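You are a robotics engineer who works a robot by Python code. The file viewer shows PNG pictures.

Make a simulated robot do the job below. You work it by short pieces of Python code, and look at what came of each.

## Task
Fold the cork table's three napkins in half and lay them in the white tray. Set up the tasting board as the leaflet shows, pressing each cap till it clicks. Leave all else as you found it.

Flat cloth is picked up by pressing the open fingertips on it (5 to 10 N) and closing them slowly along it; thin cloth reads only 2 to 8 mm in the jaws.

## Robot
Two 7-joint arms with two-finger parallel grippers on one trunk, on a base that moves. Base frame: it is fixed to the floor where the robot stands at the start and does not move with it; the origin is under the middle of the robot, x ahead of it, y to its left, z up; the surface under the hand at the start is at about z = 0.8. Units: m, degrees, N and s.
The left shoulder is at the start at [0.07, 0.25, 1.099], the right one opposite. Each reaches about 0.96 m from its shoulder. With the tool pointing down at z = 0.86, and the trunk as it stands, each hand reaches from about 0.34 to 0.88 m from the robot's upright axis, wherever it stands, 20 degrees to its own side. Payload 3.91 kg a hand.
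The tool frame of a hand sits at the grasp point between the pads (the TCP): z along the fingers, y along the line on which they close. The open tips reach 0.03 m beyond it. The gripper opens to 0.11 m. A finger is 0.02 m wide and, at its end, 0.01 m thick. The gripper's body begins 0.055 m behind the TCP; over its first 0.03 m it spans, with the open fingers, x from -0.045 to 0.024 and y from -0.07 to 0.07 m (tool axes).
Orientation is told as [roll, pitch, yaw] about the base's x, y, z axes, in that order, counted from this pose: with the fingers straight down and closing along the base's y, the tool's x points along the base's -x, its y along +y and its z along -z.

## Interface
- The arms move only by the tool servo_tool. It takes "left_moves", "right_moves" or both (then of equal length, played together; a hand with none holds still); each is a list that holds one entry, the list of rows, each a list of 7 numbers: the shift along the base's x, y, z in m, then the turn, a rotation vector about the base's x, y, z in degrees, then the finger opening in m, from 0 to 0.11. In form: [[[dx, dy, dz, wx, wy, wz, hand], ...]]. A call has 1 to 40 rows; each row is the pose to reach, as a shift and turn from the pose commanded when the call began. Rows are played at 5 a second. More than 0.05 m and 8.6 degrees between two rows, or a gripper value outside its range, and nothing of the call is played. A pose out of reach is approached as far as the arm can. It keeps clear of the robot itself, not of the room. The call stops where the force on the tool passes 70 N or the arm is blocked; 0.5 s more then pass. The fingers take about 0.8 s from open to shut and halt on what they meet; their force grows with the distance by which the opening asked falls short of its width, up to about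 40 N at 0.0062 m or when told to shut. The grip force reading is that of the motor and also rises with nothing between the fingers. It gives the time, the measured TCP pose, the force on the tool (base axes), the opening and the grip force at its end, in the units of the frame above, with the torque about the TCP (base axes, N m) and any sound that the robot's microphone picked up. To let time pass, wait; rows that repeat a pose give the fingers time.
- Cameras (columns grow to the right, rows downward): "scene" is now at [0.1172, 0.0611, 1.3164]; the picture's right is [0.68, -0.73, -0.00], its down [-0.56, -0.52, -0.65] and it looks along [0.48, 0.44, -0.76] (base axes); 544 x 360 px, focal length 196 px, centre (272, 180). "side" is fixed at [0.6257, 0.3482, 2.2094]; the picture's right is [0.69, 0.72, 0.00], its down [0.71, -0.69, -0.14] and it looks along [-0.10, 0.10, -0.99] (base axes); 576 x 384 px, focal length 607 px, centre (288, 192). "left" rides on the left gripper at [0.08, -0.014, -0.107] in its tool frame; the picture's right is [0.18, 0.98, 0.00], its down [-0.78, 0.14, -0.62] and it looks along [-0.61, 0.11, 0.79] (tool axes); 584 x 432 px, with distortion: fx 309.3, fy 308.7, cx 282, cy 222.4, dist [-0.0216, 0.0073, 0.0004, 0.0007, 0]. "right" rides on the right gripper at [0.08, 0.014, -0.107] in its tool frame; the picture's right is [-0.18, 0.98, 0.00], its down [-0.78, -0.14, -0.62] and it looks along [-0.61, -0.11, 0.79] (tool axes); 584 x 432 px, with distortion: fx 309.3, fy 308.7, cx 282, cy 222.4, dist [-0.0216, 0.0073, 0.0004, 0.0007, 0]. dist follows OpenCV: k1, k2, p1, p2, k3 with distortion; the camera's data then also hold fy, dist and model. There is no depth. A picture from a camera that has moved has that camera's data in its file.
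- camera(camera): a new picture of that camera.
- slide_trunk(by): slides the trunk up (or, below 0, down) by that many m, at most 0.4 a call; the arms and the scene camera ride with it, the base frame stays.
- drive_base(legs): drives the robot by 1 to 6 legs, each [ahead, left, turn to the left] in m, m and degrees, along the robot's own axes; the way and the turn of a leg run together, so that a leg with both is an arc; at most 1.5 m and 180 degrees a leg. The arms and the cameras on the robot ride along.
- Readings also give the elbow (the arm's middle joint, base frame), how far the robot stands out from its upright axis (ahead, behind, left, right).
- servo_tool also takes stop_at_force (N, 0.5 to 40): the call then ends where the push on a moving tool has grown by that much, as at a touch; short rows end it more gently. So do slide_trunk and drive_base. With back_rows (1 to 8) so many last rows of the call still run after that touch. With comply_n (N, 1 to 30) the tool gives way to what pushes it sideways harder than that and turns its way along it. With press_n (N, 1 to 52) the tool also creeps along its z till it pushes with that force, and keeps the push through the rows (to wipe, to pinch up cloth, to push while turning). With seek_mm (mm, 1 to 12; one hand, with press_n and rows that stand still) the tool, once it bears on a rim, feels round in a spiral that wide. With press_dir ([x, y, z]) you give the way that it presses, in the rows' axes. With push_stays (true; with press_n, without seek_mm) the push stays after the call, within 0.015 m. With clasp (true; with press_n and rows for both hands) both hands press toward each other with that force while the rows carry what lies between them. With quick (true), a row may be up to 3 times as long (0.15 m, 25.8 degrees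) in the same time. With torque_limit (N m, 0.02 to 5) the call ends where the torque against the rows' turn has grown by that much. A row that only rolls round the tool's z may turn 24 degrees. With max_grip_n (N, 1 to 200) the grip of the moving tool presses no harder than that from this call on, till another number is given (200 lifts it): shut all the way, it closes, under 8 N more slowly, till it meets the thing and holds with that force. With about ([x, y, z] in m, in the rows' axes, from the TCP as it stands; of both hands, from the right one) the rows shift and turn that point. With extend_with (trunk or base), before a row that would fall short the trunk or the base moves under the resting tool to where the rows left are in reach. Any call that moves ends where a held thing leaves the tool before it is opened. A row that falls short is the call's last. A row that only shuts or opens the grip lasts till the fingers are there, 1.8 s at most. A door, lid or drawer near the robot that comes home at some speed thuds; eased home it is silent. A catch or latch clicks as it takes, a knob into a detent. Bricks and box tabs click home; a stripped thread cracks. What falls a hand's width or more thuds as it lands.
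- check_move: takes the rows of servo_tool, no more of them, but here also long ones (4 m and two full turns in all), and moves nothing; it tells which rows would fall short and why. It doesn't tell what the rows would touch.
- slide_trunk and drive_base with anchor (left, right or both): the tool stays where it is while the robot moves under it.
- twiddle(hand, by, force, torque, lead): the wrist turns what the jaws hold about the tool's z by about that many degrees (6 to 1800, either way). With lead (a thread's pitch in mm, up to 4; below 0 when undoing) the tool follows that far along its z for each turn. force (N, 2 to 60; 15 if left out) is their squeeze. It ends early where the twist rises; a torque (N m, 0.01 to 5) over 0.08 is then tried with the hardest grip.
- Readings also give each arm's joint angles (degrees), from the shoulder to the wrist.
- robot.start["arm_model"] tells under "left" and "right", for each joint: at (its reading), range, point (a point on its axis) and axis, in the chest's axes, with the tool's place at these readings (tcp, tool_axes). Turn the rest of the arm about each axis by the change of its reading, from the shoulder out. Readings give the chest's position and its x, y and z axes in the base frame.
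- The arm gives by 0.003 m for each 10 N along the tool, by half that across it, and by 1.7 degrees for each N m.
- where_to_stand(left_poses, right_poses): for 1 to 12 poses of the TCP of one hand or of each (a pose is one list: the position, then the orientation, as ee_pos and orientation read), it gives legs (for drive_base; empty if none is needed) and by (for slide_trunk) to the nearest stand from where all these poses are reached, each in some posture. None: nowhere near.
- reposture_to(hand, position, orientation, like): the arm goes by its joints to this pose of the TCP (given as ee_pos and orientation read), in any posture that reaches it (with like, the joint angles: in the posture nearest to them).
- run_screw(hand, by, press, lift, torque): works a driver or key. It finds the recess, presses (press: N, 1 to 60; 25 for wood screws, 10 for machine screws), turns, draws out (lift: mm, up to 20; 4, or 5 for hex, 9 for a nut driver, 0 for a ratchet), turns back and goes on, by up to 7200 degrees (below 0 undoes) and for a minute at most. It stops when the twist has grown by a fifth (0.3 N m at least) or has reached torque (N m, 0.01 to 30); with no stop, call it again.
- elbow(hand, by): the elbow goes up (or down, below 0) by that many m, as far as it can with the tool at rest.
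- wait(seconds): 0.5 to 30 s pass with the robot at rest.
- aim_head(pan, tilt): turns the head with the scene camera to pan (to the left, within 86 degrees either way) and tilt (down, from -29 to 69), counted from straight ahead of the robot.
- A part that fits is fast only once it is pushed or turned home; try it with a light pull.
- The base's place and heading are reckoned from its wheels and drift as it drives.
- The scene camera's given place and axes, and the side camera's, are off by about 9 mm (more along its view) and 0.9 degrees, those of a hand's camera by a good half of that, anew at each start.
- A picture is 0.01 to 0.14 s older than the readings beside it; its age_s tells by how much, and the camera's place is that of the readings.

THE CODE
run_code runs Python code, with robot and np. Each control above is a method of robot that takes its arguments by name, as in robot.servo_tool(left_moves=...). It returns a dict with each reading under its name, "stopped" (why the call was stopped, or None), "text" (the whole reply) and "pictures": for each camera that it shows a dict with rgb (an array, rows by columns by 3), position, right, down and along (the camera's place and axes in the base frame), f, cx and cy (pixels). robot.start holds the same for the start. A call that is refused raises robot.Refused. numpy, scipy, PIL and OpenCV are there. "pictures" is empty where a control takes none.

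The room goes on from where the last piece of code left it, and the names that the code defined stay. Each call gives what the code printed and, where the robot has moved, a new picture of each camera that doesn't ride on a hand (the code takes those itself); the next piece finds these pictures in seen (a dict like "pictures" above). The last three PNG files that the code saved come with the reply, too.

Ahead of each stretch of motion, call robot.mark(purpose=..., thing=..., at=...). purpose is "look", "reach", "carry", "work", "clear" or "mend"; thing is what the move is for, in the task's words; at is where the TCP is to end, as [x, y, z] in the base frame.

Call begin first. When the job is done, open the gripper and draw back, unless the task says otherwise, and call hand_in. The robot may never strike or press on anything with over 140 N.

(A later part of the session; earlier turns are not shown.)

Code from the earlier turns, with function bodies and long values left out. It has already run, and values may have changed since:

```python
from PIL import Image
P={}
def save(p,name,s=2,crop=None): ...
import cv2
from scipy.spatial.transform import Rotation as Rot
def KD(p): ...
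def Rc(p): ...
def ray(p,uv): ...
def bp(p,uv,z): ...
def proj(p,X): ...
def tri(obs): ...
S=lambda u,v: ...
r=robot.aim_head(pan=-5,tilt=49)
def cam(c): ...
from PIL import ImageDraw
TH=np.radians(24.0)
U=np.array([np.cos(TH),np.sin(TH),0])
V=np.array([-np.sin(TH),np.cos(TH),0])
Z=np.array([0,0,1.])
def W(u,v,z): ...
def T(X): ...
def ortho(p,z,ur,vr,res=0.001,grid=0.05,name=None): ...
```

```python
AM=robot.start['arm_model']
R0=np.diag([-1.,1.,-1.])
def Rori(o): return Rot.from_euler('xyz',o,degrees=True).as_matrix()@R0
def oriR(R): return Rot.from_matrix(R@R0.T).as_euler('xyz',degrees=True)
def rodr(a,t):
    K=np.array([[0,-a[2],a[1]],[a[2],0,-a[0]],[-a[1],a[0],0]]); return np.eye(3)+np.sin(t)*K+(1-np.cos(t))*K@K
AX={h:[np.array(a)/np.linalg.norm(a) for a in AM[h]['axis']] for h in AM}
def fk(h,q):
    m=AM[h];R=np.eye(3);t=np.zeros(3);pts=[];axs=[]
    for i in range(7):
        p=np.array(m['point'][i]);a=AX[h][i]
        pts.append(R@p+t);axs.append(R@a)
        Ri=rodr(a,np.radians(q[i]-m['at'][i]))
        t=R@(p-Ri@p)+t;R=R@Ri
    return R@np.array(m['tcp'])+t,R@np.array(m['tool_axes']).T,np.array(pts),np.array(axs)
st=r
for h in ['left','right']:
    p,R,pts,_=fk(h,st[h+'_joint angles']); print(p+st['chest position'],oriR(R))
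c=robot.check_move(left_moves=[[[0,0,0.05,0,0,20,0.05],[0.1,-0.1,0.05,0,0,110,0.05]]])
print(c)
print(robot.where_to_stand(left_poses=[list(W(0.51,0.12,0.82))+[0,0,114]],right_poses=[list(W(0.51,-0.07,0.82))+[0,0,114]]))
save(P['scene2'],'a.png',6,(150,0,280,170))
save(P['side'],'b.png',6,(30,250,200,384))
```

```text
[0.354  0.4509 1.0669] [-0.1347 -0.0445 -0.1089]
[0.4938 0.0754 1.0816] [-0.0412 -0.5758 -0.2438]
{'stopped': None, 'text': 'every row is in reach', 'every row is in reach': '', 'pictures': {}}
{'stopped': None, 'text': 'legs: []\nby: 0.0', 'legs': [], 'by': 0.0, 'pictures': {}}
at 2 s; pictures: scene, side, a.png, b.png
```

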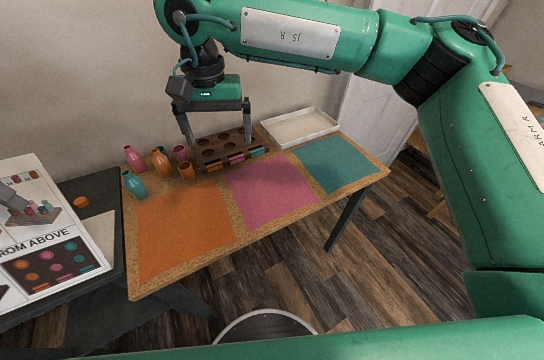

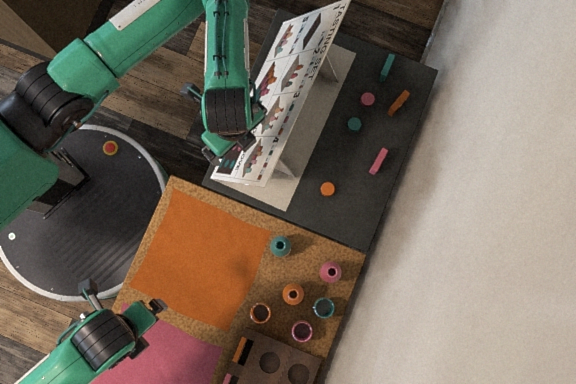

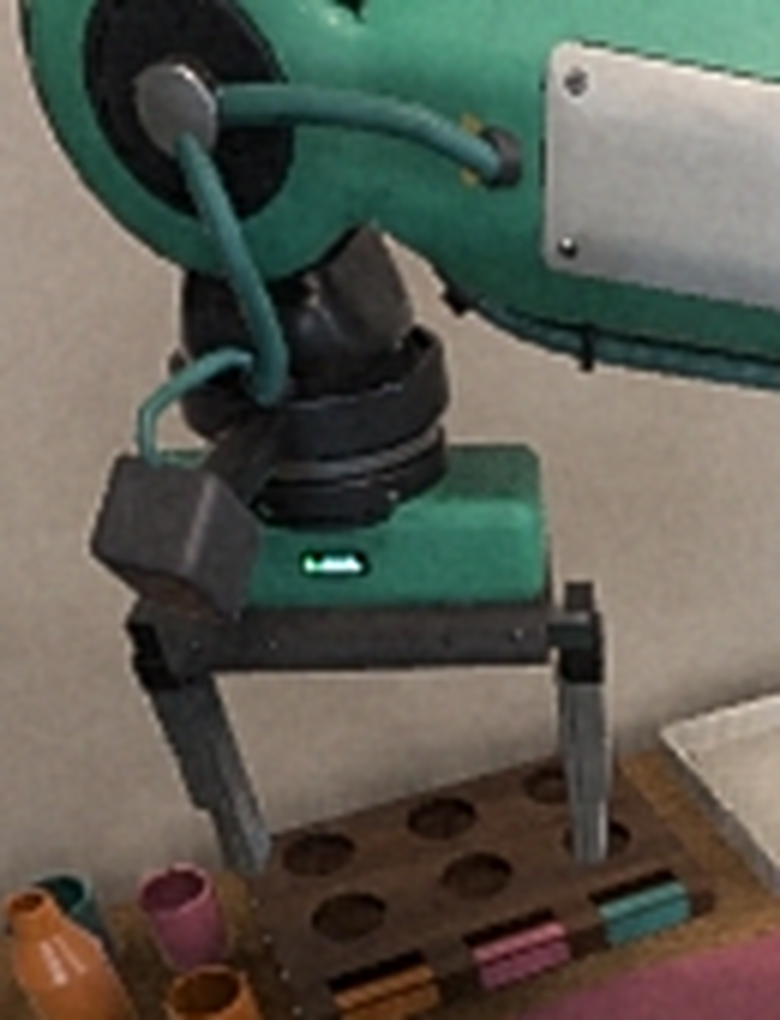

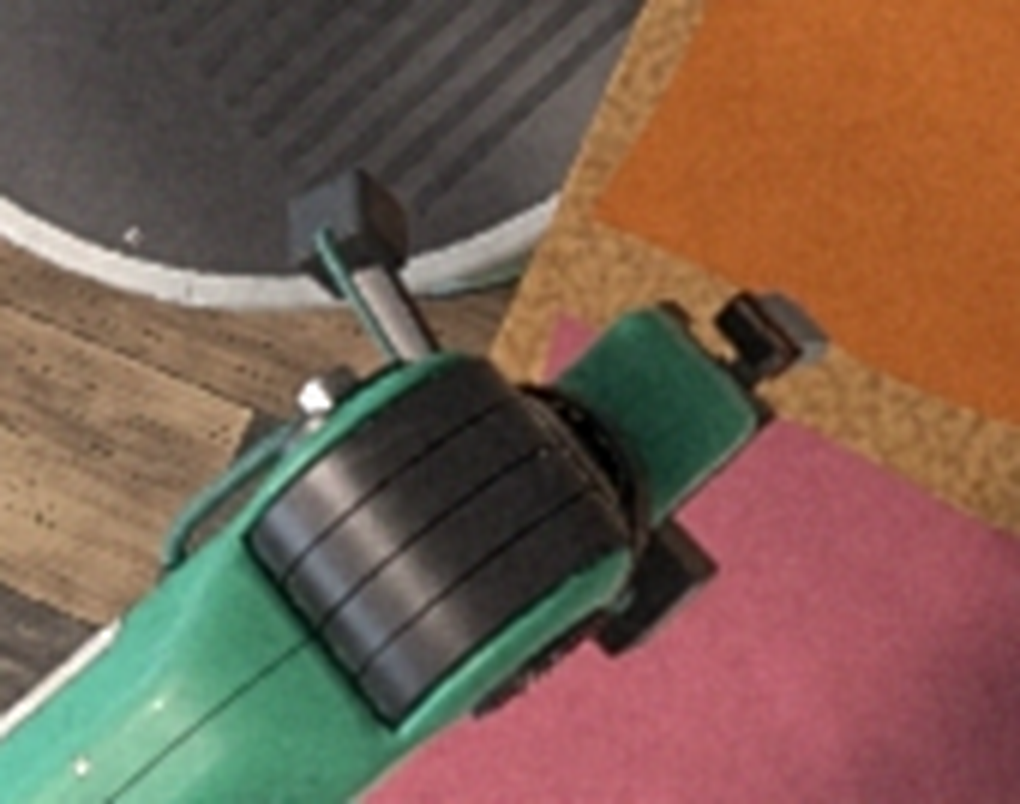

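```python
def Rt(yaw=0,tilt=0,roll=0):
    # table-frame tool rotation: yaw about z, tilt>0: fingers point toward the wall, roll>0: fingers point to the left
    return rodr(np.array([0,1.,0]),-np.radians(tilt))@rodr(np.array([1.,0,0]),np.radians(roll))@rodr(Z,np.radians(yaw))@R0
RW=rodr(Z,TH)
RNG={h:np.array(AM[h]['range']) for h in AM}
def ikstep(h,q,p,R,it=30,null=0.02):
    q=np.array(q,float);lo,hi=RNG[h][:,0],RNG[h][:,1];mid=(lo+hi)/2;hr=(hi-lo)/2
    for k in range(it):
        pp,RR,pts,ax=fk(h,q)
        e=np.r_[p-pp,0.3*Rot.from_matrix(R@RR.T).as_rotvec()]
        J=np.array([np.r_[np.cross(ax[i],pp-pts[i]),0.3*ax[i]] for i in range(7)]).T
        Jp=J.T@np.linalg.inv(J@J.T+1e-4*np.eye(6))
        g=-((q-mid)/hr)**5
        dq=Jp@e+(np.eye(7)-Jp@J)@g*null
        dq*=min(1,0.2/max(1e-9,np.abs(dq).max()))
        q=np.clip(q+np.degrees(dq),lo,hi)
    pp,RR,pts,ax=fk(h,q)
    return q,np.linalg.norm(p-pp),np.degrees(Rot.from_matrix(R@RR.T).magnitude()),pts
def simpath(h,q,stand,poses,n=6,verbose=True):
    # stand: u,v,heading(table frame),chest z
    Rb=rodr(Z,np.radians(stand[2]));c=np.array([stand[0],stand[1],stand[3]]);out=[]
    for (p,R) in poses:
        p0,Ra,_,_=fk(h,q);p1=Rb.T@(np.array(p)-c);R1=Rb.T@R;rv=Rot.from_matrix(R1@Ra.T).as_rotvec()
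        for s in np.linspace(0,1,n+1)[1:]:
            q,ep,er,pts=ikstep(h,q,p0+s*(p1-p0),Rot.from_rotvec(rv*s).as_matrix()@Ra,it=8 if s<1 else 20)
        pw=pts@Rb.T+c;out.append((q,ep,er,pw))
        if verbose: print(h,np.round(p,2),'err %.3f %.1f'%(ep,er),np.round(q),'elbow',np.round(pw[3],2))
    return q,out
stand=(0.10,-0.36,0,1.22)
for h,dv in [('left',0.09),('right',-0.09)]:
    poses=[]
    for vc in [0.03,-0.255,-0.55]:
        poses+=[((0.51,vc+dv,0.82),Rt(-90)),((0.51,vc+dv,1.0),Rt(-90)),((0.80,-0.56+dv,0.97),Rt(-90,30)),((0.70,-0.56+dv,0.82),Rt(-90,30))]
    simpath(h,st[h+'_joint angles'],stand,poses)
for n,obs in [('BR',[(P['side'],S(527,446)),(P['scene'],S(614,500)),(P['scene2'],S(281,673)),(P['left'],(403/2,43/2))]),('TR',[(P['side'],S(662,466)),(P['scene'],S(655,252)),(P['scene2'],S(83,382))])]:
    X,e=tri(obs);print(n,T(X),e)
ortho(P['scene2'],0.0,(-0.4,1.0),(-1.6,0.6),0.002,0.1,name='a.png')
```

```text
left [0.51 0.12 0.82] err 0.000 0.0 [ -4.  70. -15. 112.  64. -80. -64.] elbow [0.18 0.26 1.08]
left [0.51 0.12 1.  ] err 0.000 0.0 [ -4.  99.  -8. 121.  92. -75. -60.] elbow [0.19 0.28 1.28]
left [ 0.8  -0.47  0.97] err 0.348 32.7 [-66. 147.  62.  93.  68. -61.  11.] elbow [0.49 0.09 1.35]
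left [ 0.7  -0.47  0.82] err 0.399 40.4 [-66. 147.  53. 107.  48. -63.  39.] elbow [0.49 0.09 1.35]
left [ 0.51 -0.16  0.82] err 0.078 9.5 [-66. 147.  30. 123.  70. -39.   7.] elbow [0.48 0.1  1.35]
left [ 0.51 -0.16  1.  ] err 0.000 0.0 [-52. 142.  40. 132.  98. -53. -12.] elbow [0.43 0.12 1.41]
left [ 0.8  -0.47  0.97] err 0.348 32.7 [-66. 147.  62.  93.  68. -61.  10.] elbow [0.49 0.09 1.35]
left [ 0.7  -0.47  0.82] err 0.399 40.4 [-66. 147.  53. 107.  48. -63.  39.] elbow [0.49 0.09 1.35]
left [ 0.51 -0.46  0.82] err 0.317 38.3 [-66. 147.  56. 118.  76. -52.  30.] elbow [0.49 0.09 1.35]
left [ 0.51 -0.46  1.  ] err 0.214 28.7 [-66. 147.  71. 117.  98. -65.  17.] elbow [0.48 0.09 1.36]
left [ 0.8  -0.47  0.97] err 0.348 32.7 [-66. 147.  62.  93.  68. -61.  10.] elbow [0.49 0.09 1.35]
left [ 0.7  -0.47  0.82] err 0.399 40.4 [-66. 147.  53. 107.  48. -63.  39.] elbow [0.49 0.09 1.35]
right [ 0.51 -0.06  0.82] err 0.039 3.1 [  72.  -23. -106.   62. -101.   75.    1.] elbow [ 0.51 -0.44  1.1 ]
right [ 0.51 -0.06  1.  ] err 0.013 1.2 [ 88. -23. -93.  71. -91.  88.   5.] elbow [ 0.53 -0.44  1.21]
right [ 0.8  -0.65  0.97] err 0.000 0.0 [  90.   49. -104.   96. -116.   58.  -33.] elbow [ 0.44 -0.9   1.22]
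right [ 0.7  -0.65  0.82] err 0.000 0.0 [  72.   54. -104.  105. -140.   53.  -17.] elbow [ 0.41 -0.92  1.14]
right [ 0.51 -0.34  0.82] err 0.000 0.0 [  68.   17. -100.  108. -115.   82.    5.] elbow [ 0.53 -0.71  1.07]
right [ 0.51 -0.34  1.  ] err 0.000 0.0 [ 86.  17. -91. 117. -94.  90.  10.] elbow [ 0.55 -0.71  1.19]
right [ 0.8  -0.65  0.97] err 0.000 0.0 [  85.   49.  -96.   96. -119.   62.  -35.] elbow [ 0.44 -0.9   1.19]
right [ 0.7  -0.65  0.82] err 0.000 0.0 [  68.   54.  -99.  105. -141.   55.  -19.] elbow [ 0.4  -0.92  1.12]
right [ 0.51 -0.64  0.82] err 0.000 0.0 [  67.   61. -100.  123. -117.   72.  -23.] elbow [ 0.36 -0.95  1.13]
right [ 0.51 -0.64  1.  ] err 0.000 0.0 [ 83.  66. -88. 133. -95.  89. -24.] elbow [ 0.34 -0.97  1.2 ]
right [ 0.8  -0.65  0.97] err 0.000 0.0 [  80.   50.  -89.   96. -121.   65.  -37.] elbow [ 0.44 -0.9   1.17]
right [ 0.7  -0.65  0.82] err 0.000 0.0 [  64.   54.  -94.  105. -141.   57.  -22.] elbow [ 0.39 -0.93  1.11]
BR [0.448  0.2074 0.8007] [0.0097, 0.0043, 0.0036, 0.0089]
TR [0.6068 0.205  1.0557] [0.0059, 0.0073, 0.0039]
at 2 s; pictures: a.png
```

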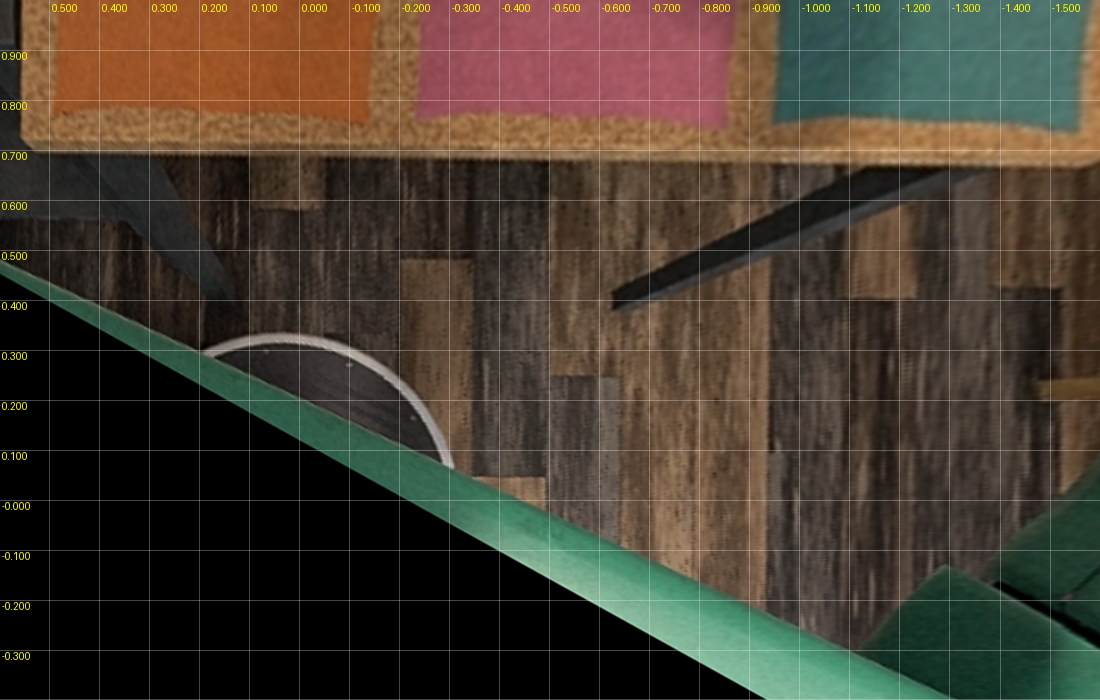

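```python
def curstand(st):
    x,y,hd=st['robot x, y, heading']; t=T([x,y,0]); return (t[0],t[1],hd-24.0,st['chest position'][2])
def hypo_rows(h,poses,stand,st,g=0.05):
    cs=curstand(st);rows=[]
    A=rodr(Z,np.radians(cs[2]-stand[2]))
    p0=np.array(st[h+'_ee_pos']);Ra=Rori(st[h+'_orientation'])
    for p,R in poses:
        pt=A@(np.array(p)-[stand[0],stand[1],stand[3]])+[cs[0],cs[1],cs[3]]
        pw=RW@pt;Rw=RW@A@R
        rows.append([float(x) for x in list(pw-p0)+list(np.degrees(Rot.from_matrix(Rw@Ra.T).as_rotvec()))+[g]])
    return [rows]
def chk(stand,L=None,R=None):
    kw={}
    if L: kw['left_moves']=hypo_rows('left',L,stand,st)
    if R: kw['right_moves']=hypo_rows('right',R,stand,st)
    try: return robot.check_move(**kw)['text']
    except robot.Refused as e: return 'REF '+str(e)
def nap(vc,dv): return [((0.51,vc+dv,0.92),Rt(-90)),((0.51,vc+dv,0.82),Rt(-90)),((0.51,vc+dv,1.0),Rt(-90)),((0.80,-0.56+dv,0.97),Rt(-90,30)),((0.70,-0.56+dv,0.82),Rt(-90,30)),((0.62,-0.56+dv,0.95),Rt(-90,30))]
for stand in [(0.10,-0.36,0,1.22),(0.10,-0.30,0,1.22),(0.10,-0.30,0,1.10),(0.10,-0.30,0,1.32)]:
    print(stand,chk(stand,nap(0.02,0.09)+nap(-0.255,0.09)+nap(-0.55,0.09),nap(0.02,-0.09)+nap(-0.255,-0.09)+nap(-0.55,-0.09)))
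```

```text
(0.1, -0.36, 0, 1.22) REF row 18 goes too far
(0.1, -0.3, 0, 1.22) left hand would fall short: row 4, 5, 6, 7, 8, 9, 10, 11, 12, 13, 14, 15, 16, 17, 18 (row 4: joint 1, 2 at its end (1 is at the shoulder); short by 0.354 m and 18.0 degrees; another posture of the arm reaches the last pose; with extend_with the robot looks for a place from which the rows are in reach)
(0.1, -0.3, 0, 1.1) left hand would fall short: row 4, 5, 6, 7, 8, 10, 11, 12, 13, 14, 15, 16, 17, 18 (row 4: joint 1, 2 at its end (1 is at the shoulder); short by 0.312 m and 15.0 degrees; the last pose is in reach with the trunk moved by 0.05 m; with extend_with the robot looks for a place from which the rows are in reach)
(0.1, -0.3, 0, 1.32) REF row 18 goes too far
at 2 s; pictures: scene, side
```

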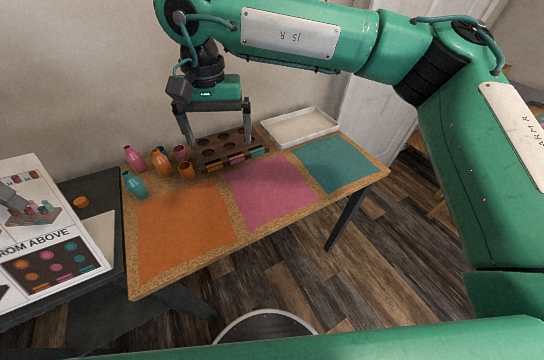

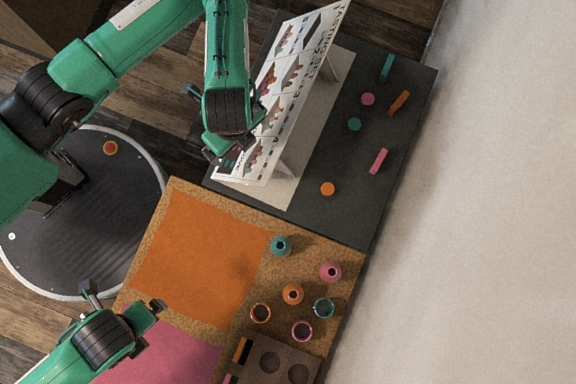

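```python
def nap(vc,dv): return [((0.51,vc+dv,0.82),Rt(-90)),((0.51,vc+dv,0.99),Rt(-90)),((0.80,-0.56+dv,0.97),Rt(-90,30)),((0.70,-0.56+dv,0.82),Rt(-90,30))]
for z in [1.22,1.28,1.34,1.40]:
  for (u,v) in [(0.10,-0.30),(0.04,-0.30),(0.06,-0.36)]:
    stand=(u,v,0,z)
    print(stand,chk(stand,nap(0.02,0.09)+nap(-0.255,0.09)+nap(-0.55,0.09)[:2],nap(0.02,-0.09)+nap(-0.255,-0.09)+nap(-0.55,-0.09)[:2])[:330])
```

```text
(0.1, -0.3, 0, 1.22) every row is in reach
(0.04, -0.3, 0, 1.22) left hand would fall short: row 3, 4, 5, 6, 7, 8, 9, 10 (row 3: joint 1, 2 at its end (1 is at the shoulder); short by 0.382 m and 19.0 degrees; another posture of the arm reaches the last pose; with extend_with the robot looks for a place from which the rows are in reach)
(0.06, -0.36, 0, 1.22) right hand would fall short: row 1 (row 1: the arm would meet the robot's body; short by 0.01 m and 2.0 degrees; another posture of the arm reaches the last pose; with extend_with the robot looks for a place from which the rows are in reach)
(0.1, -0.3, 0, 1.28) every row is in reach
(0.04, -0.3, 0, 1.28) left hand would fall short: row 1, 3, 4, 5, 6, 7, 8, 9, 10 (row 1: joint 1, 2 at its end (1 is at the shoulder); short by 0.028 m and 6.0 degrees; another posture of the arm reaches the last pose; with extend_with the robot looks for a place from which the rows are in reach)
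(0.06, -0.36, 0, 1.28) right hand would fall short: row 1, 2 (row 1: the arm would meet the robot's body; short by 0.036 m and 7.0 degrees; another posture of the arm reaches the last pose; with extend_with the robot looks for a place from which the rows are in reach)
(0.1, -0.3, 0, 1.34) every row is in reach
(0.04, -0.3, 0, 1.34) left hand would fall short: row 1, 2, 3, 4, 5, 6, 7, 8, 9, 10 (row 1: joint 1, 2 at its end (1 is at the shoulder); short by 0.086 m and 15.0 degrees; another posture of the arm reaches the last pose; with extend_with the robot looks for a place from which the rows are in reach)
(0.06, -0.36, 0, 1.34) right hand would fall short: row 1, 2 (row 1: the arm would meet the robot's body; short by 0.067 m and 11.0 degrees; another posture of the arm reaches the last pose; with extend_with the robot looks for a place from which the rows are in reach)
(0.1, -0.3, 0, 1.4) every row is in reach
(0.04, -0.3, 0, 1.4) left hand would fall short: row 3, 4, 7, 8 (row 3: the arm would meet the robot's body; short by 0.023 m and 1.0 degrees; another posture of the arm reaches the last pose; with extend_with the robot looks for a place from which the rows are in reach)
right hand would fall short: row 1 (row 1: the arm would meet the robot's body;
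(0.06, -0.36, 0, 1.4) right hand would fall short: row 1, 2 (row 1: the arm would meet the robot's body; short by 0.1 m and 15.0 degrees; another posture of the arm reaches the last pose; with extend_with the robot looks for a place from which the rows are in reach)
at 2 s; pictures: scene, side
```

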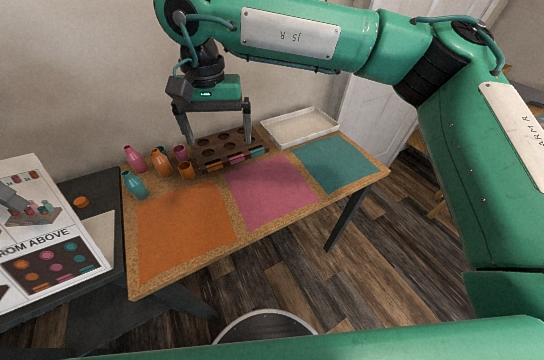

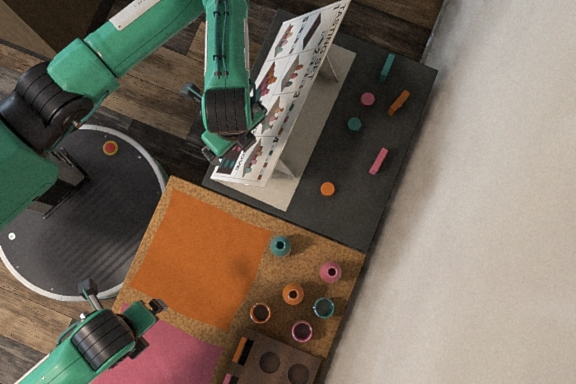

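```python
import time
t0=time.time()
def pre(vc,dv): return [((0.51,vc+dv,0.90),Rt(-90))]
for z in [1.20,1.28]:
  for (u,v) in [(0.10,-0.30),(0.07,-0.27),(0.13,-0.27),(0.07,-0.32),(0.13,-0.32)]:
    stand=(u,v,0,z)
    print(stand,chk(stand,pre(-0.255,0.095)+nap(-0.255,0.095)+nap(0.015,0.09)+nap(-0.55,0.095)[:2],pre(-0.255,-0.095)+nap(-0.255,-0.095)+nap(0.015,-0.09)+nap(-0.55,-0.095)[:2])[:200])
print(time.time()-t0)
```

```text
(0.1, -0.3, 0, 1.2) left hand would fall short: row 1, 2, 3, 4, 5, 6, 8, 9, 10, 11 (row 1: joint 1, 2 at its end (1 is at the shoulder); short by 0.023 m and 5.0 degrees; another posture of the arm reaches the last pose;
(0.07, -0.27, 0, 1.2) left hand would fall short: row 1, 2, 3, 4, 5, 6, 8, 9, 10, 11 (row 1: joint 1, 2 at its end (1 is at the shoulder); short by 0.051 m and 10.0 degrees; another posture of the arm reaches the last pose
(0.13, -0.27, 0, 1.2) left hand would fall short: row 1, 2, 3, 4, 5, 6, 8, 9, 10, 11 (row 1: joint 1, 2 at its end (1 is at the shoulder); short by 0.048 m and 10.0 degrees; another posture of the arm reaches the last pose
(0.07, -0.32, 0, 1.2) left hand would fall short: row 1, 2, 3, 4, 5, 6, 8, 9, 10, 11 (row 1: joint 1, 2 at its end (1 is at the shoulder); short by 0.01 m and 2.0 degrees; another posture of the arm reaches the last pose; 
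(0.13, -0.32, 0, 1.2) left hand would fall short: row 1, 2, 3, 4, 5, 6, 8, 9, 10, 11 (row 1: joint 1, 2 at its end (1 is at the shoulder); short by 0.007 m and 1.0 degrees; another posture of the arm reaches the last pose;
(0.1, -0.3, 0, 1.28) left hand would fall short: row 1, 2, 3, 4, 5, 6, 8, 9, 10, 11 (row 1: joint 1, 2 at its end (1 is at the shoulder); short by 0.075 m and 14.0 degrees; another posture of the arm reaches the last pose
(0.07, -0.27, 0, 1.28) left hand would fall short: row 1, 2, 3, 4, 5, 6, 8, 9, 10, 11 (row 1: joint 1, 2 at its end (1 is at the shoulder); short by 0.1 m and 18.0 degrees; another posture of the arm reaches the last pose; 
(0.13, -0.27, 0, 1.28) left hand would fall short: row 1, 2, 3, 4, 5, 6, 8, 9, 10, 11 (row 1: joint 1, 2 at its end (1 is at the shoulder); short by 0.097 m and 18.0 degrees; another posture of the arm reaches the last pose
(0.07, -0.32, 0, 1.28) left hand would fall short: row 1, 2, 3, 4, 5, 6, 8, 9, 10, 11 (row 1: joint 1, 2 at its end (1 is at the shoulder); short by 0.064 m and 12.0 degrees; another posture of the arm reaches the last pose
(0.13, -0.32, 0, 1.28) left hand would fall short: row 1, 2, 3, 4, 5, 6, 8, 9, 10, 11 (row 1: joint 1, 2 at its end (1 is at the shoulder); short by 0.061 m and 12.0 degrees; another posture of the arm reaches the last pose
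11.469820737838745
at 2 s; pictures: scene, side
```

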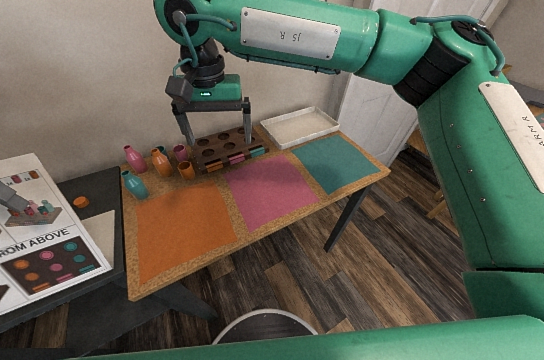

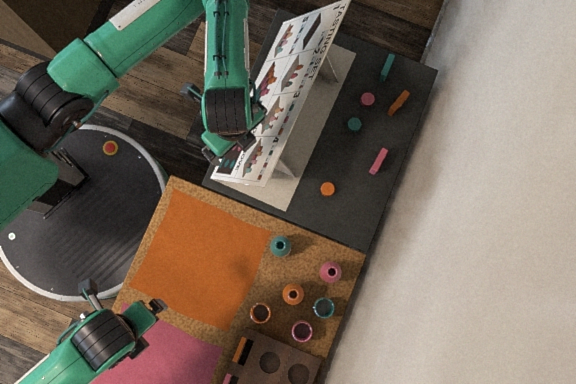

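```python
LOG=[]
def show(r,keys=None):
    global st
    if 'left_ee_pos' in r: st=r
    LOG.append(r)
    print('stopped:',r['stopped'],' t',r.get('t'))
    std=set(robot.start.keys())
    for k in r:
        if k not in std: print('  *',k,':',r[k])
    for h in (keys or ['left','right']):
        print(' ',h,'T',T(r[h+'_ee_pos']),'ori',r[h+'_orientation'],'F',r[h+'_wrist_force'],'M',r[h+'_moment'],'w',r[h+'_grip_width'],'gf',r[h+'_grip_force'],'q',np.round(r[h+'_joint angles']),'elb',np.round(T(r[h+'_elbow']),2))
    return r
def leg_to(u,v,hd):
    cs=curstand(st);turn=hd-cs[2];a=np.radians(turn)
    d=rodr(Z,-np.radians(cs[2])-a/2)@np.array([u-cs[0],v-cs[1],0])
    k=1 if abs(a)<1e-6 else (a/2)/np.sin(a/2)
    return [float(d[0]*k),float(d[1]*k),float(turn)]
robot.mark(purpose='reach',thing='pink napkin',at=[float(x) for x in W(0.51,-0.16,0.82)])
show(robot.slide_trunk(by=0.12))
lg=leg_to(0.10,-0.29,0);print(lg)
show(robot.drive_base(legs=[lg]))
print(curstand(st))
for c in ['scene','left','right','side']: P[c+'3']=cam(c)
save(P['scene3'],'a.png',2.5);save(P['left3'],'b.png');save(P['right3'],'c.png')
```

```text
stopped: None  t 3.6
  left T [0.5122 0.2688 1.1827] ori [-0.4, 0.3, -0.1] F [0.1, 0.1, 0.0] M [-0.01, 0.0, 0.0] w 0.11 gf 0.1 q [   2.   87.   28.  126.  107. -115.   40.] elb [0.34 0.56 1.21]
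  right T [ 0.487  -0.1315  1.1969] ori [-0.3, -0.1, -0.3] F [0.7, -0.1, 0.0] M [0.01, 0.09, 0.01] w 0.11 gf 0.1 q [106.   8. -83.  93. -74.  98. -93.] elb [ 0.3  -0.45  1.33]
[0.15868837083842516, -0.26560634859139387, 24.0]
stopped: None  t 6.2
  left T [0.4623 0.1512 1.1832] ori [-0.2, 0.3, 23.0] F [-0.1, 0.0, -0.1] M [-0.01, -0.02, 0.0] w 0.11 gf 0.0 q [   2.   88.   28.  127.  107. -116.   40.] elb [0.2  0.35 1.21]
  right T [ 0.5961 -0.227   1.1975] ori [-0.2, -0.1, 22.8] F [0.3, -0.6, 0.0] M [0.08, 0.02, -0.01] w 0.11 gf 0.1 q [106.   8. -83.  93. -74.  98. -93.] elb [ 0.54 -0.59  1.33]
(np.float64(0.09468161003124931), np.float64(-0.2938118491856488), -0.8999999999999986, 1.218)
at 6 s; pictures: scene, side, a.png, b.png, c.png
```

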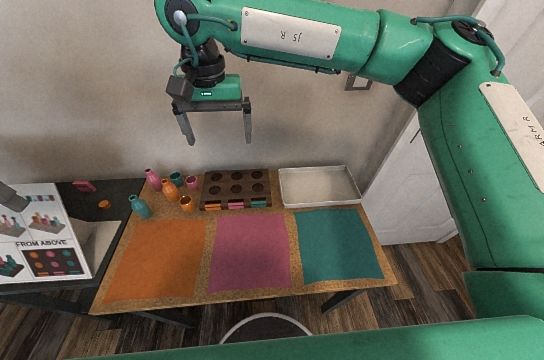

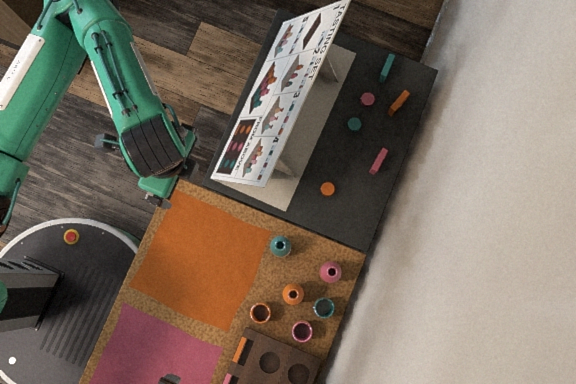

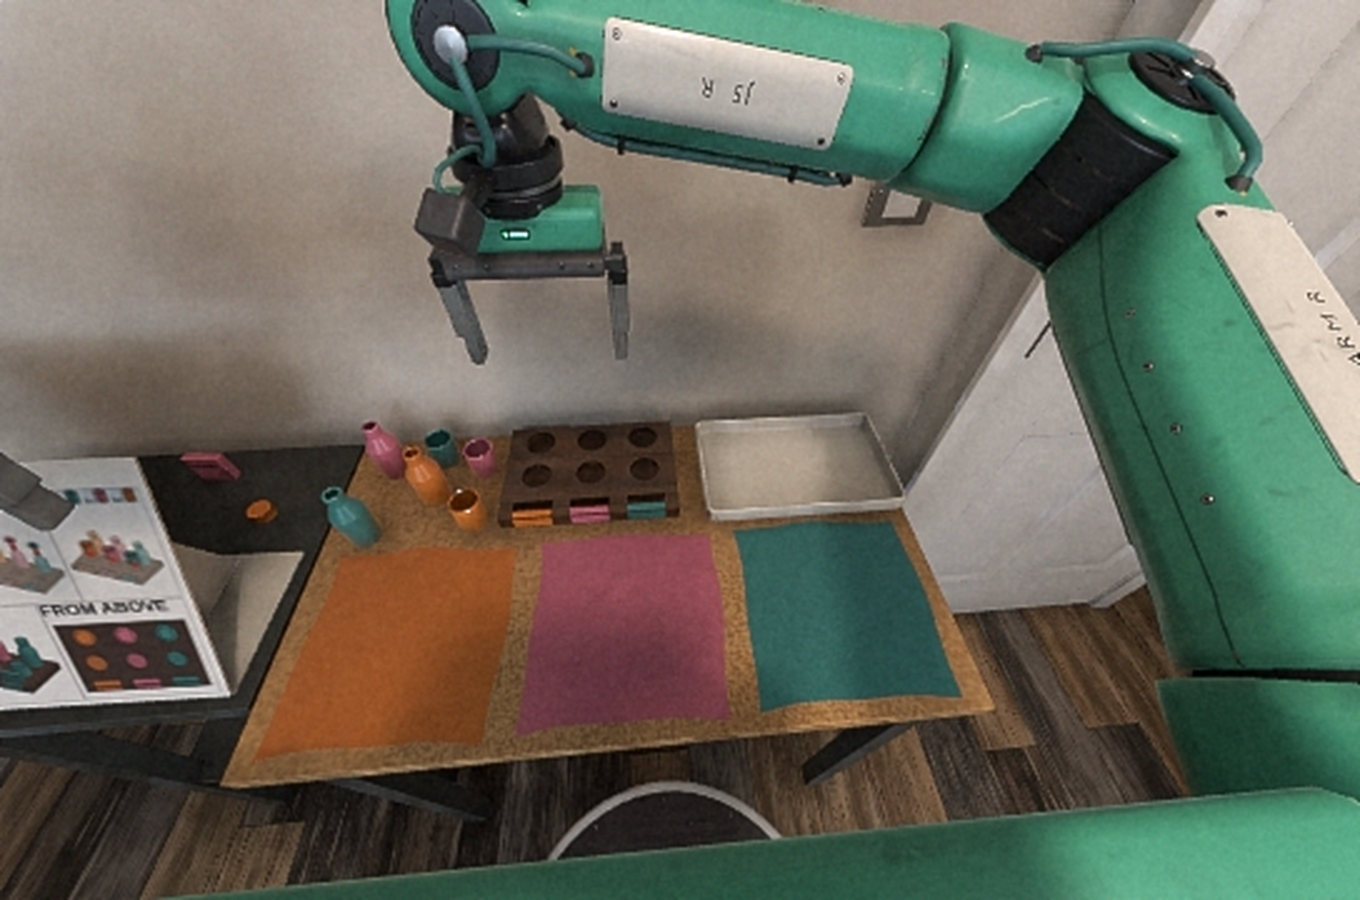

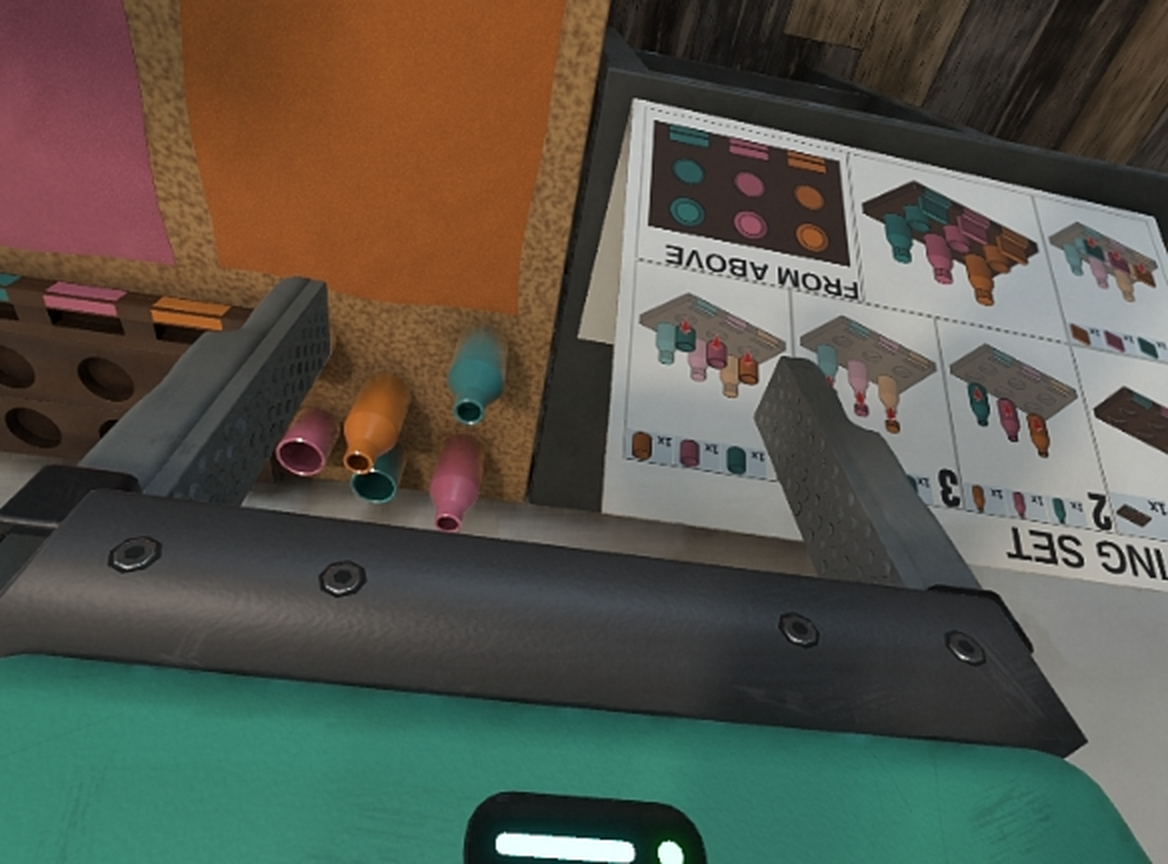

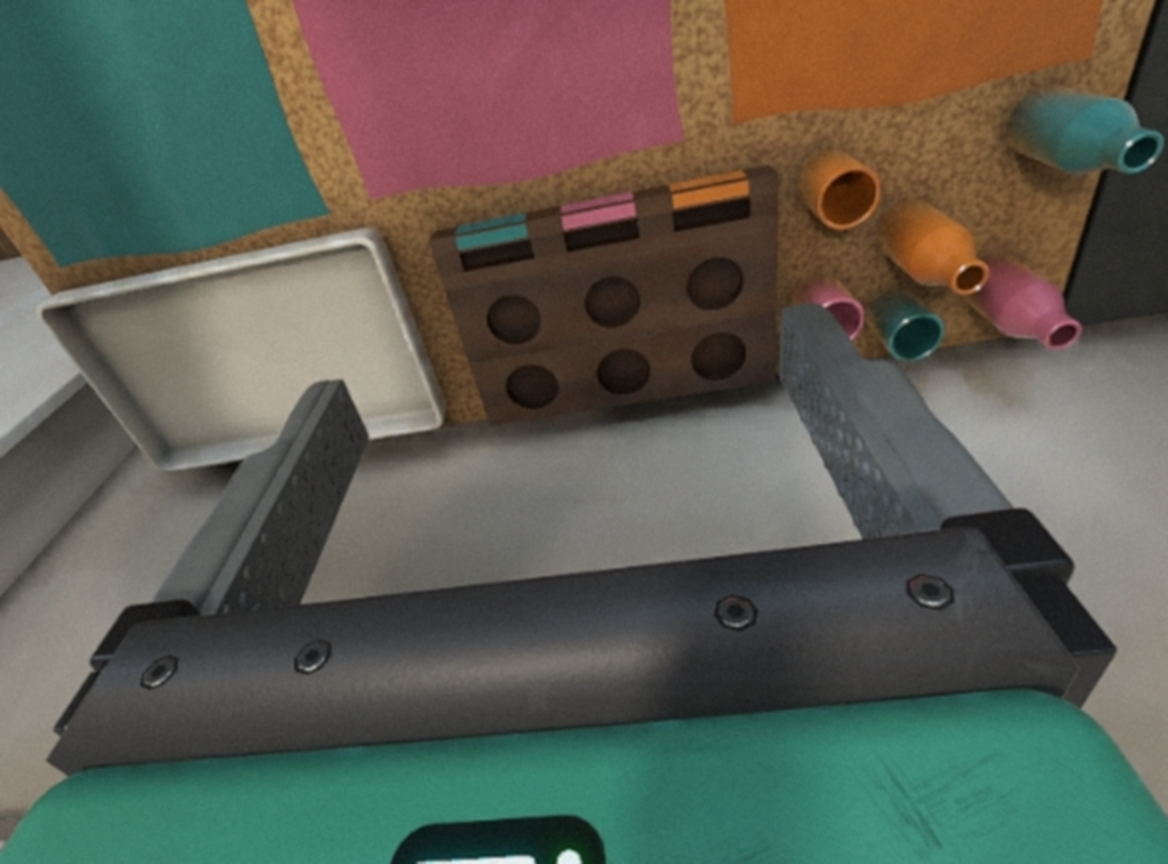

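```python
H=lambda u,v:(u/2,v/2)
for n,obs in [('or BR',[(P['scene3'],S(517,548)),(P['left3'],H(219,267)),(P['right3'],H(734,123))]),
 ('or BL',[(P['scene3'],S(340,555)),(P['left3'],H(518,315)),(P['right3'],H(1094,58))]),
 ('pk BL',[(P['scene3'],S(544,542)),(P['left3'],H(176,264)),(P['right3'],H(683,138))]),
 ('pk BR',[(P['scene3'],S(710,535)),(P['right3'],H(370,198))]),
 ('teal top',[(P['scene3'],S(331,496)),(P['left3'],H(469,410)),(P['right3'],H(1139,151))]),
 ('pink top',[(P['scene3'],S(371,426)),(P['left3'],H(449,522)),(P['right3'],H(1063,333))]),
 ('or top',[(P['scene3'],S(412,451)),(P['left3'],H(359,462)),(P['right3'],H(969,278))]),
 ('hole11',[(P['scene3'],S(537,475)),(P['left3'],H(105,378)),(P['right3'],H(715,283))]),
 ]:
    X,e=tri(obs);print(n,T(X),e, T(tri(obs[-2:])[0]))
ortho(P['scene3'],0.785,(0.3,0.95),(-0.85,0.35),name='a.png')
ortho(P['right3'],0.785,(0.3,0.95),(-0.85,0.35),name='b.png')
im=Image.fromarray(P['left3']['rgb']).rotate(180).crop((0,120,200,360)); im.resize((1000,1200),Image.LANCZOS).save('c.png')
```

```text
or BR [ 0.6232 -0.1081  0.8024] [0.004, 0.0059, 0.0086] [ 0.6249 -0.1092  0.8031]
or BL [0.6306 0.1396 0.8043] [0.0036, 0.0092, 0.0074] [0.6319 0.1397 0.7987]
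pk BL [ 0.6281 -0.1453  0.8001] [0.0018, 0.0062, 0.0072] [ 0.629  -0.1461  0.7996]
pk BR [ 0.6338 -0.397   0.7702] [0.0046, 0.0046] [ 0.6338 -0.397   0.7702]
teal top [0.6644 0.1125 0.9025] [0.0036, 0.0067, 0.0071] [0.6665 0.1115 0.8998]
pink top [0.7904 0.1017 0.9012] [0.0017, 0.0069, 0.0054] [0.7909 0.1017 0.8995]
or top [0.7309 0.0259 0.9035] [0.0024, 0.007, 0.0056] [0.7322 0.0252 0.9007]
hole11 [ 0.6816 -0.1518  0.9068] [0.0109, 0.0129, 0.0226] [ 0.6832 -0.1511  0.9147]
at 6 s; pictures: a.png, b.png, c.png
```

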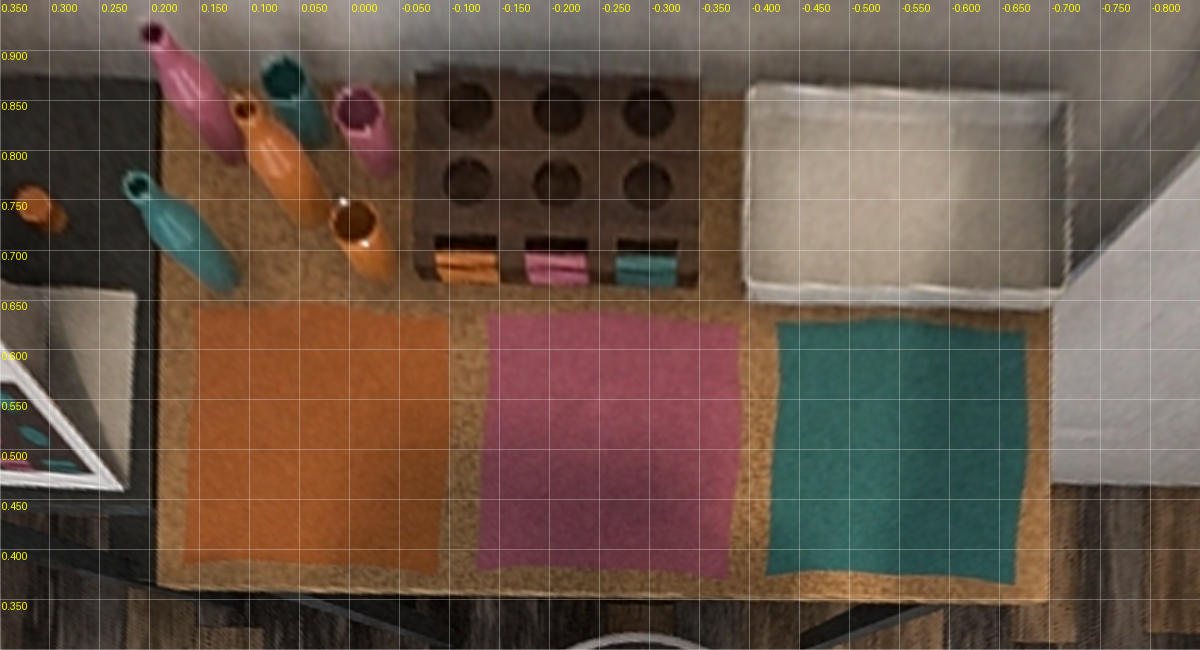

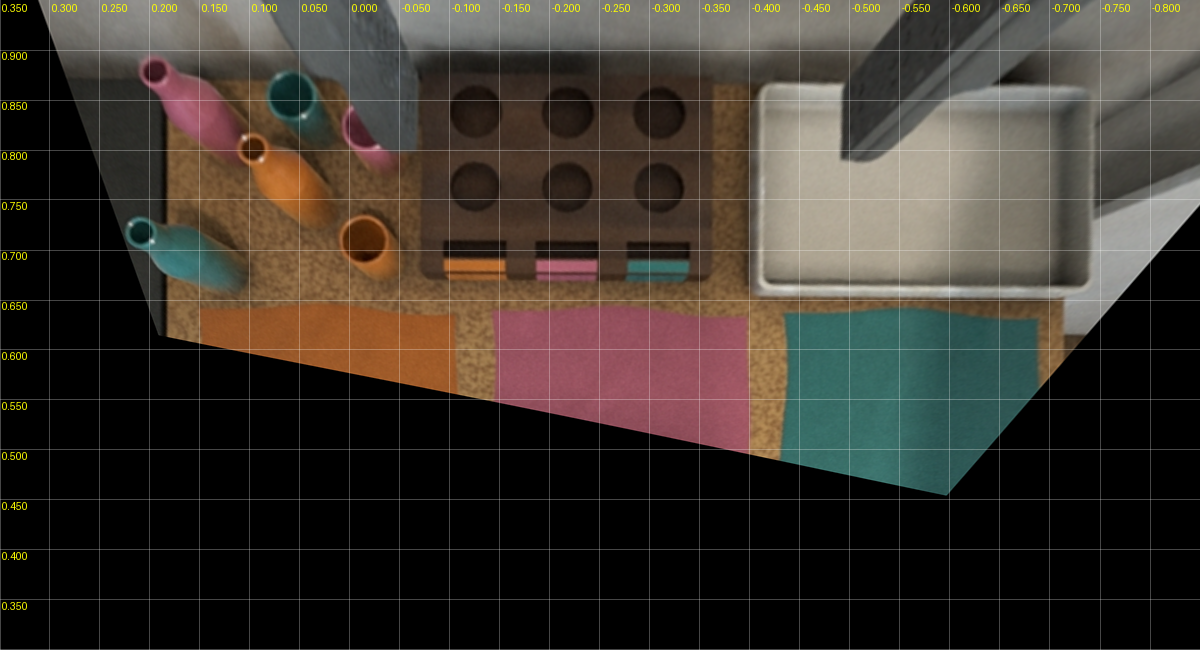

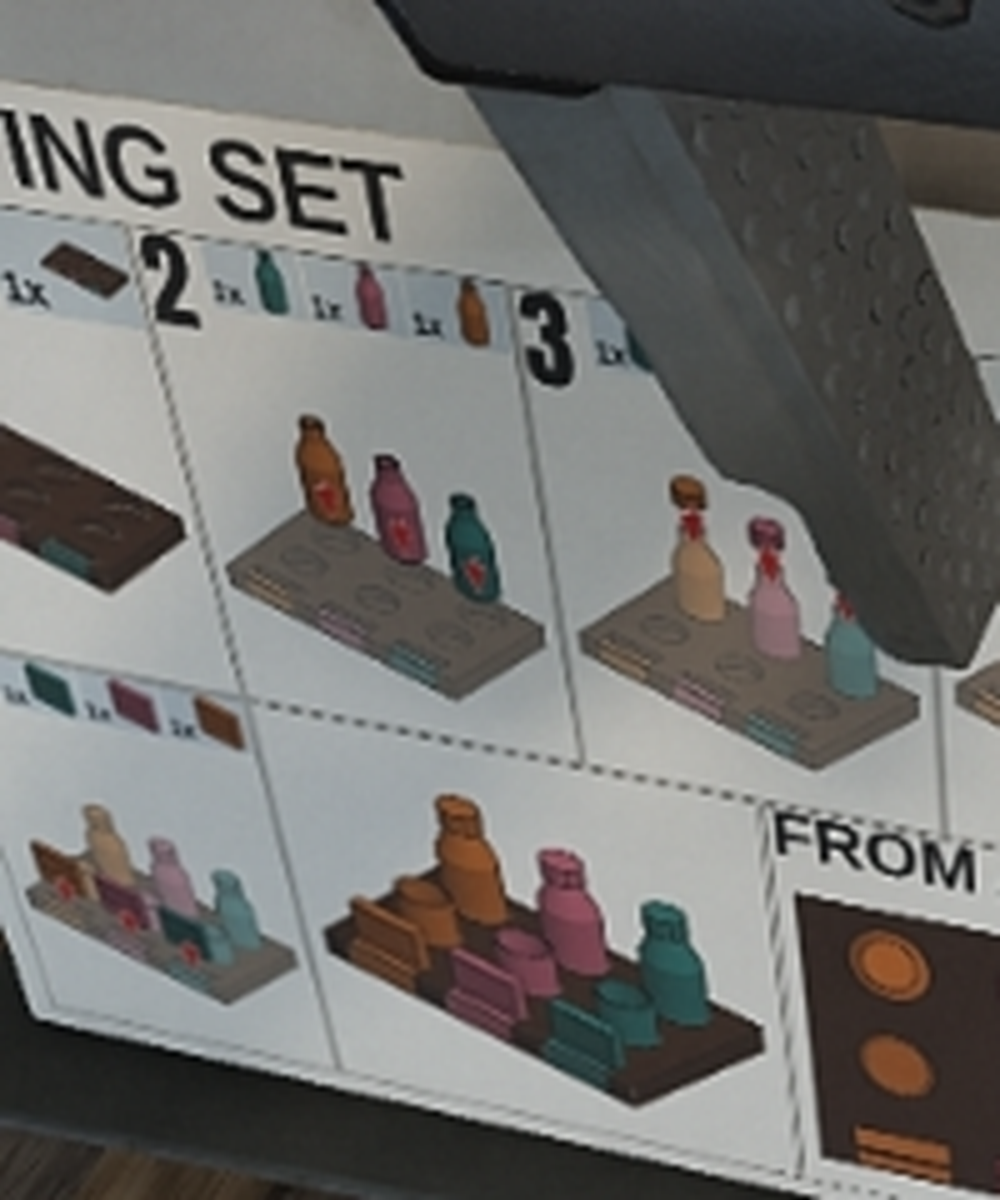

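```python
from scipy.interpolate import PchipInterpolator
from scipy.spatial.transform import Slerp
def pose(h): return T(st[h+'_ee_pos']),RW.T@Rori(st[h+'_orientation'])
def plan(ways,vmax=0.038,wmax=7.5,n=None,smooth=0.35,start=None,ease=True):
    # ways: {hand:[(p,R,g),...]} in table frame; equal number of waypoints; returns rows per hand
    dense={};N=60
    for h,wl in ways.items():
        p0,Ra=(start or {}).get(h) or pose(h);g0=GR[h]
        ps=[p0];rv=[np.zeros(3)];gs=[g0];Rs=[Ra]
        for w in wl:
            ps.append(np.array(w[0],float));Rs.append(Rs[-1] if w[1] is None else w[1]);gs.append(gs[-1] if len(w)<3 or w[2] is None else w[2])
        dense[h]=(np.array(ps),Rs,np.array(gs))
    K=len(wl)
    seg=np.zeros(K)
    for h,(ps,Rs,gs) in dense.items():
        for i in range(K):
            seg[i]=max(seg[i],np.linalg.norm(ps[i+1]-ps[i])/vmax,np.degrees(Rot.from_matrix(Rs[i+1]@Rs[i].T).magnitude())/wmax,abs(gs[i+1]-gs[i])/0.025,0.05)
    s=np.r_[0,np.cumsum(seg)];L=s[-1]
    if n is None: n=int(np.ceil(L+(1.5 if ease else 0)))
    tt=np.arange(1,n+1)/n
    if ease and n>2:
        a=min(0.5,max(1e-3,1-L/n)) if n-L<4 else 0.25
        vv=1/(1-a)
        ss=np.where(tt<a,vv*tt**2/(2*a),np.where(tt>1-a,1-vv*(1-tt)**2/(2*a),vv*(tt-a/2)))*L
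    else: ss=tt*L
    ss=np.clip(ss,0,L);out={};paths={}
    for h,(ps,Rs,gs) in dense.items():
        f=PchipInterpolator(s,ps) if K>1 else (lambda x,ps=ps:ps[0]+np.outer(x/L,ps[1]-ps[0]))
        sl=Slerp(s,Rot.from_matrix(np.array(Rs)))
        pp=f(ss);RR=sl(ss).as_matrix();gg=np.interp(ss,s,gs)
        out[h]=[[float(x) for x in list(RW@(p-ps[0]))+list(RW@np.degrees(Rot.from_matrix(R@Rs[0].T).as_rotvec()))+[min(0.11,max(0,g))]] for p,R,g in zip(pp,RR,gg)]
        paths[h]=(pp,RR,gg)
    plan.paths=paths
    return out
GR={'left':0.11,'right':0.11}
def run(rows,check=True,keys=None,**kw):
    mv={h+'_moves':[r_] for h,r_ in rows.items()}
    if check:
        c=robot.check_move(**mv)['text']
        if 'every row is in reach' not in c: print('CHECK:',c); raise RuntimeError('not in reach')
    r=robot.servo_tool(**mv,**kw)
    for h in rows: GR[h]=rows[h][-1][6]
    return show(r,keys or list(rows))
def go(ways,pk={},**kw): return run(plan(ways,**pk),**kw)
def mark(purpose,thing,p): robot.mark(purpose=purpose,thing=thing,at=[round(float(x),4) for x in W(*p)])
cs=curstand(st)
for seed in [(75,45,-95,110,60,-75,-10),(60,45,-80,110,60,-75,-10),(80,50,-90,110,80,-75,-10)]:
    simpath('left',seed,cs,[((0.505,-0.168,0.95),Rt(-90))],n=1)
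mark('reach','pink napkin',(0.505,-0.358,0.82))
go({'right':[((0.505,-0.358,0.95),Rt(-90),0.05)]})
```

```text
left [ 0.5  -0.17  0.95] err 0.000 0.0 [ 79.  42. -93. 129.  78. -87.  -2.] elbow [0.47 0.2  1.16]
left [ 0.5  -0.17  0.95] err 0.000 0.0 [ 69.  42. -82. 129.  75. -95.  -4.] elbow [0.46 0.2  1.11]
left [ 0.5  -0.17  0.95] err 0.000 0.0 [ 81.  42. -95. 129.  78. -86.  -1.] elbow [0.48 0.2  1.17]
stopped: None  t 10.0
  * right joints allow a turn about the tool's z of : [170.0, -180.0]
  right T [ 0.5038 -0.3583  0.9508] ori [0.1, -0.4, -65.8] F [0.8, 0.0, 0.2] M [-0.01, 0.1, 0.0] w 0.051 gf 0.0 q [  91.   28. -104.  125.  -97.   78.    7.] elb [ 0.52 -0.72  1.22]
at 10 s; pictures: scene, side
```

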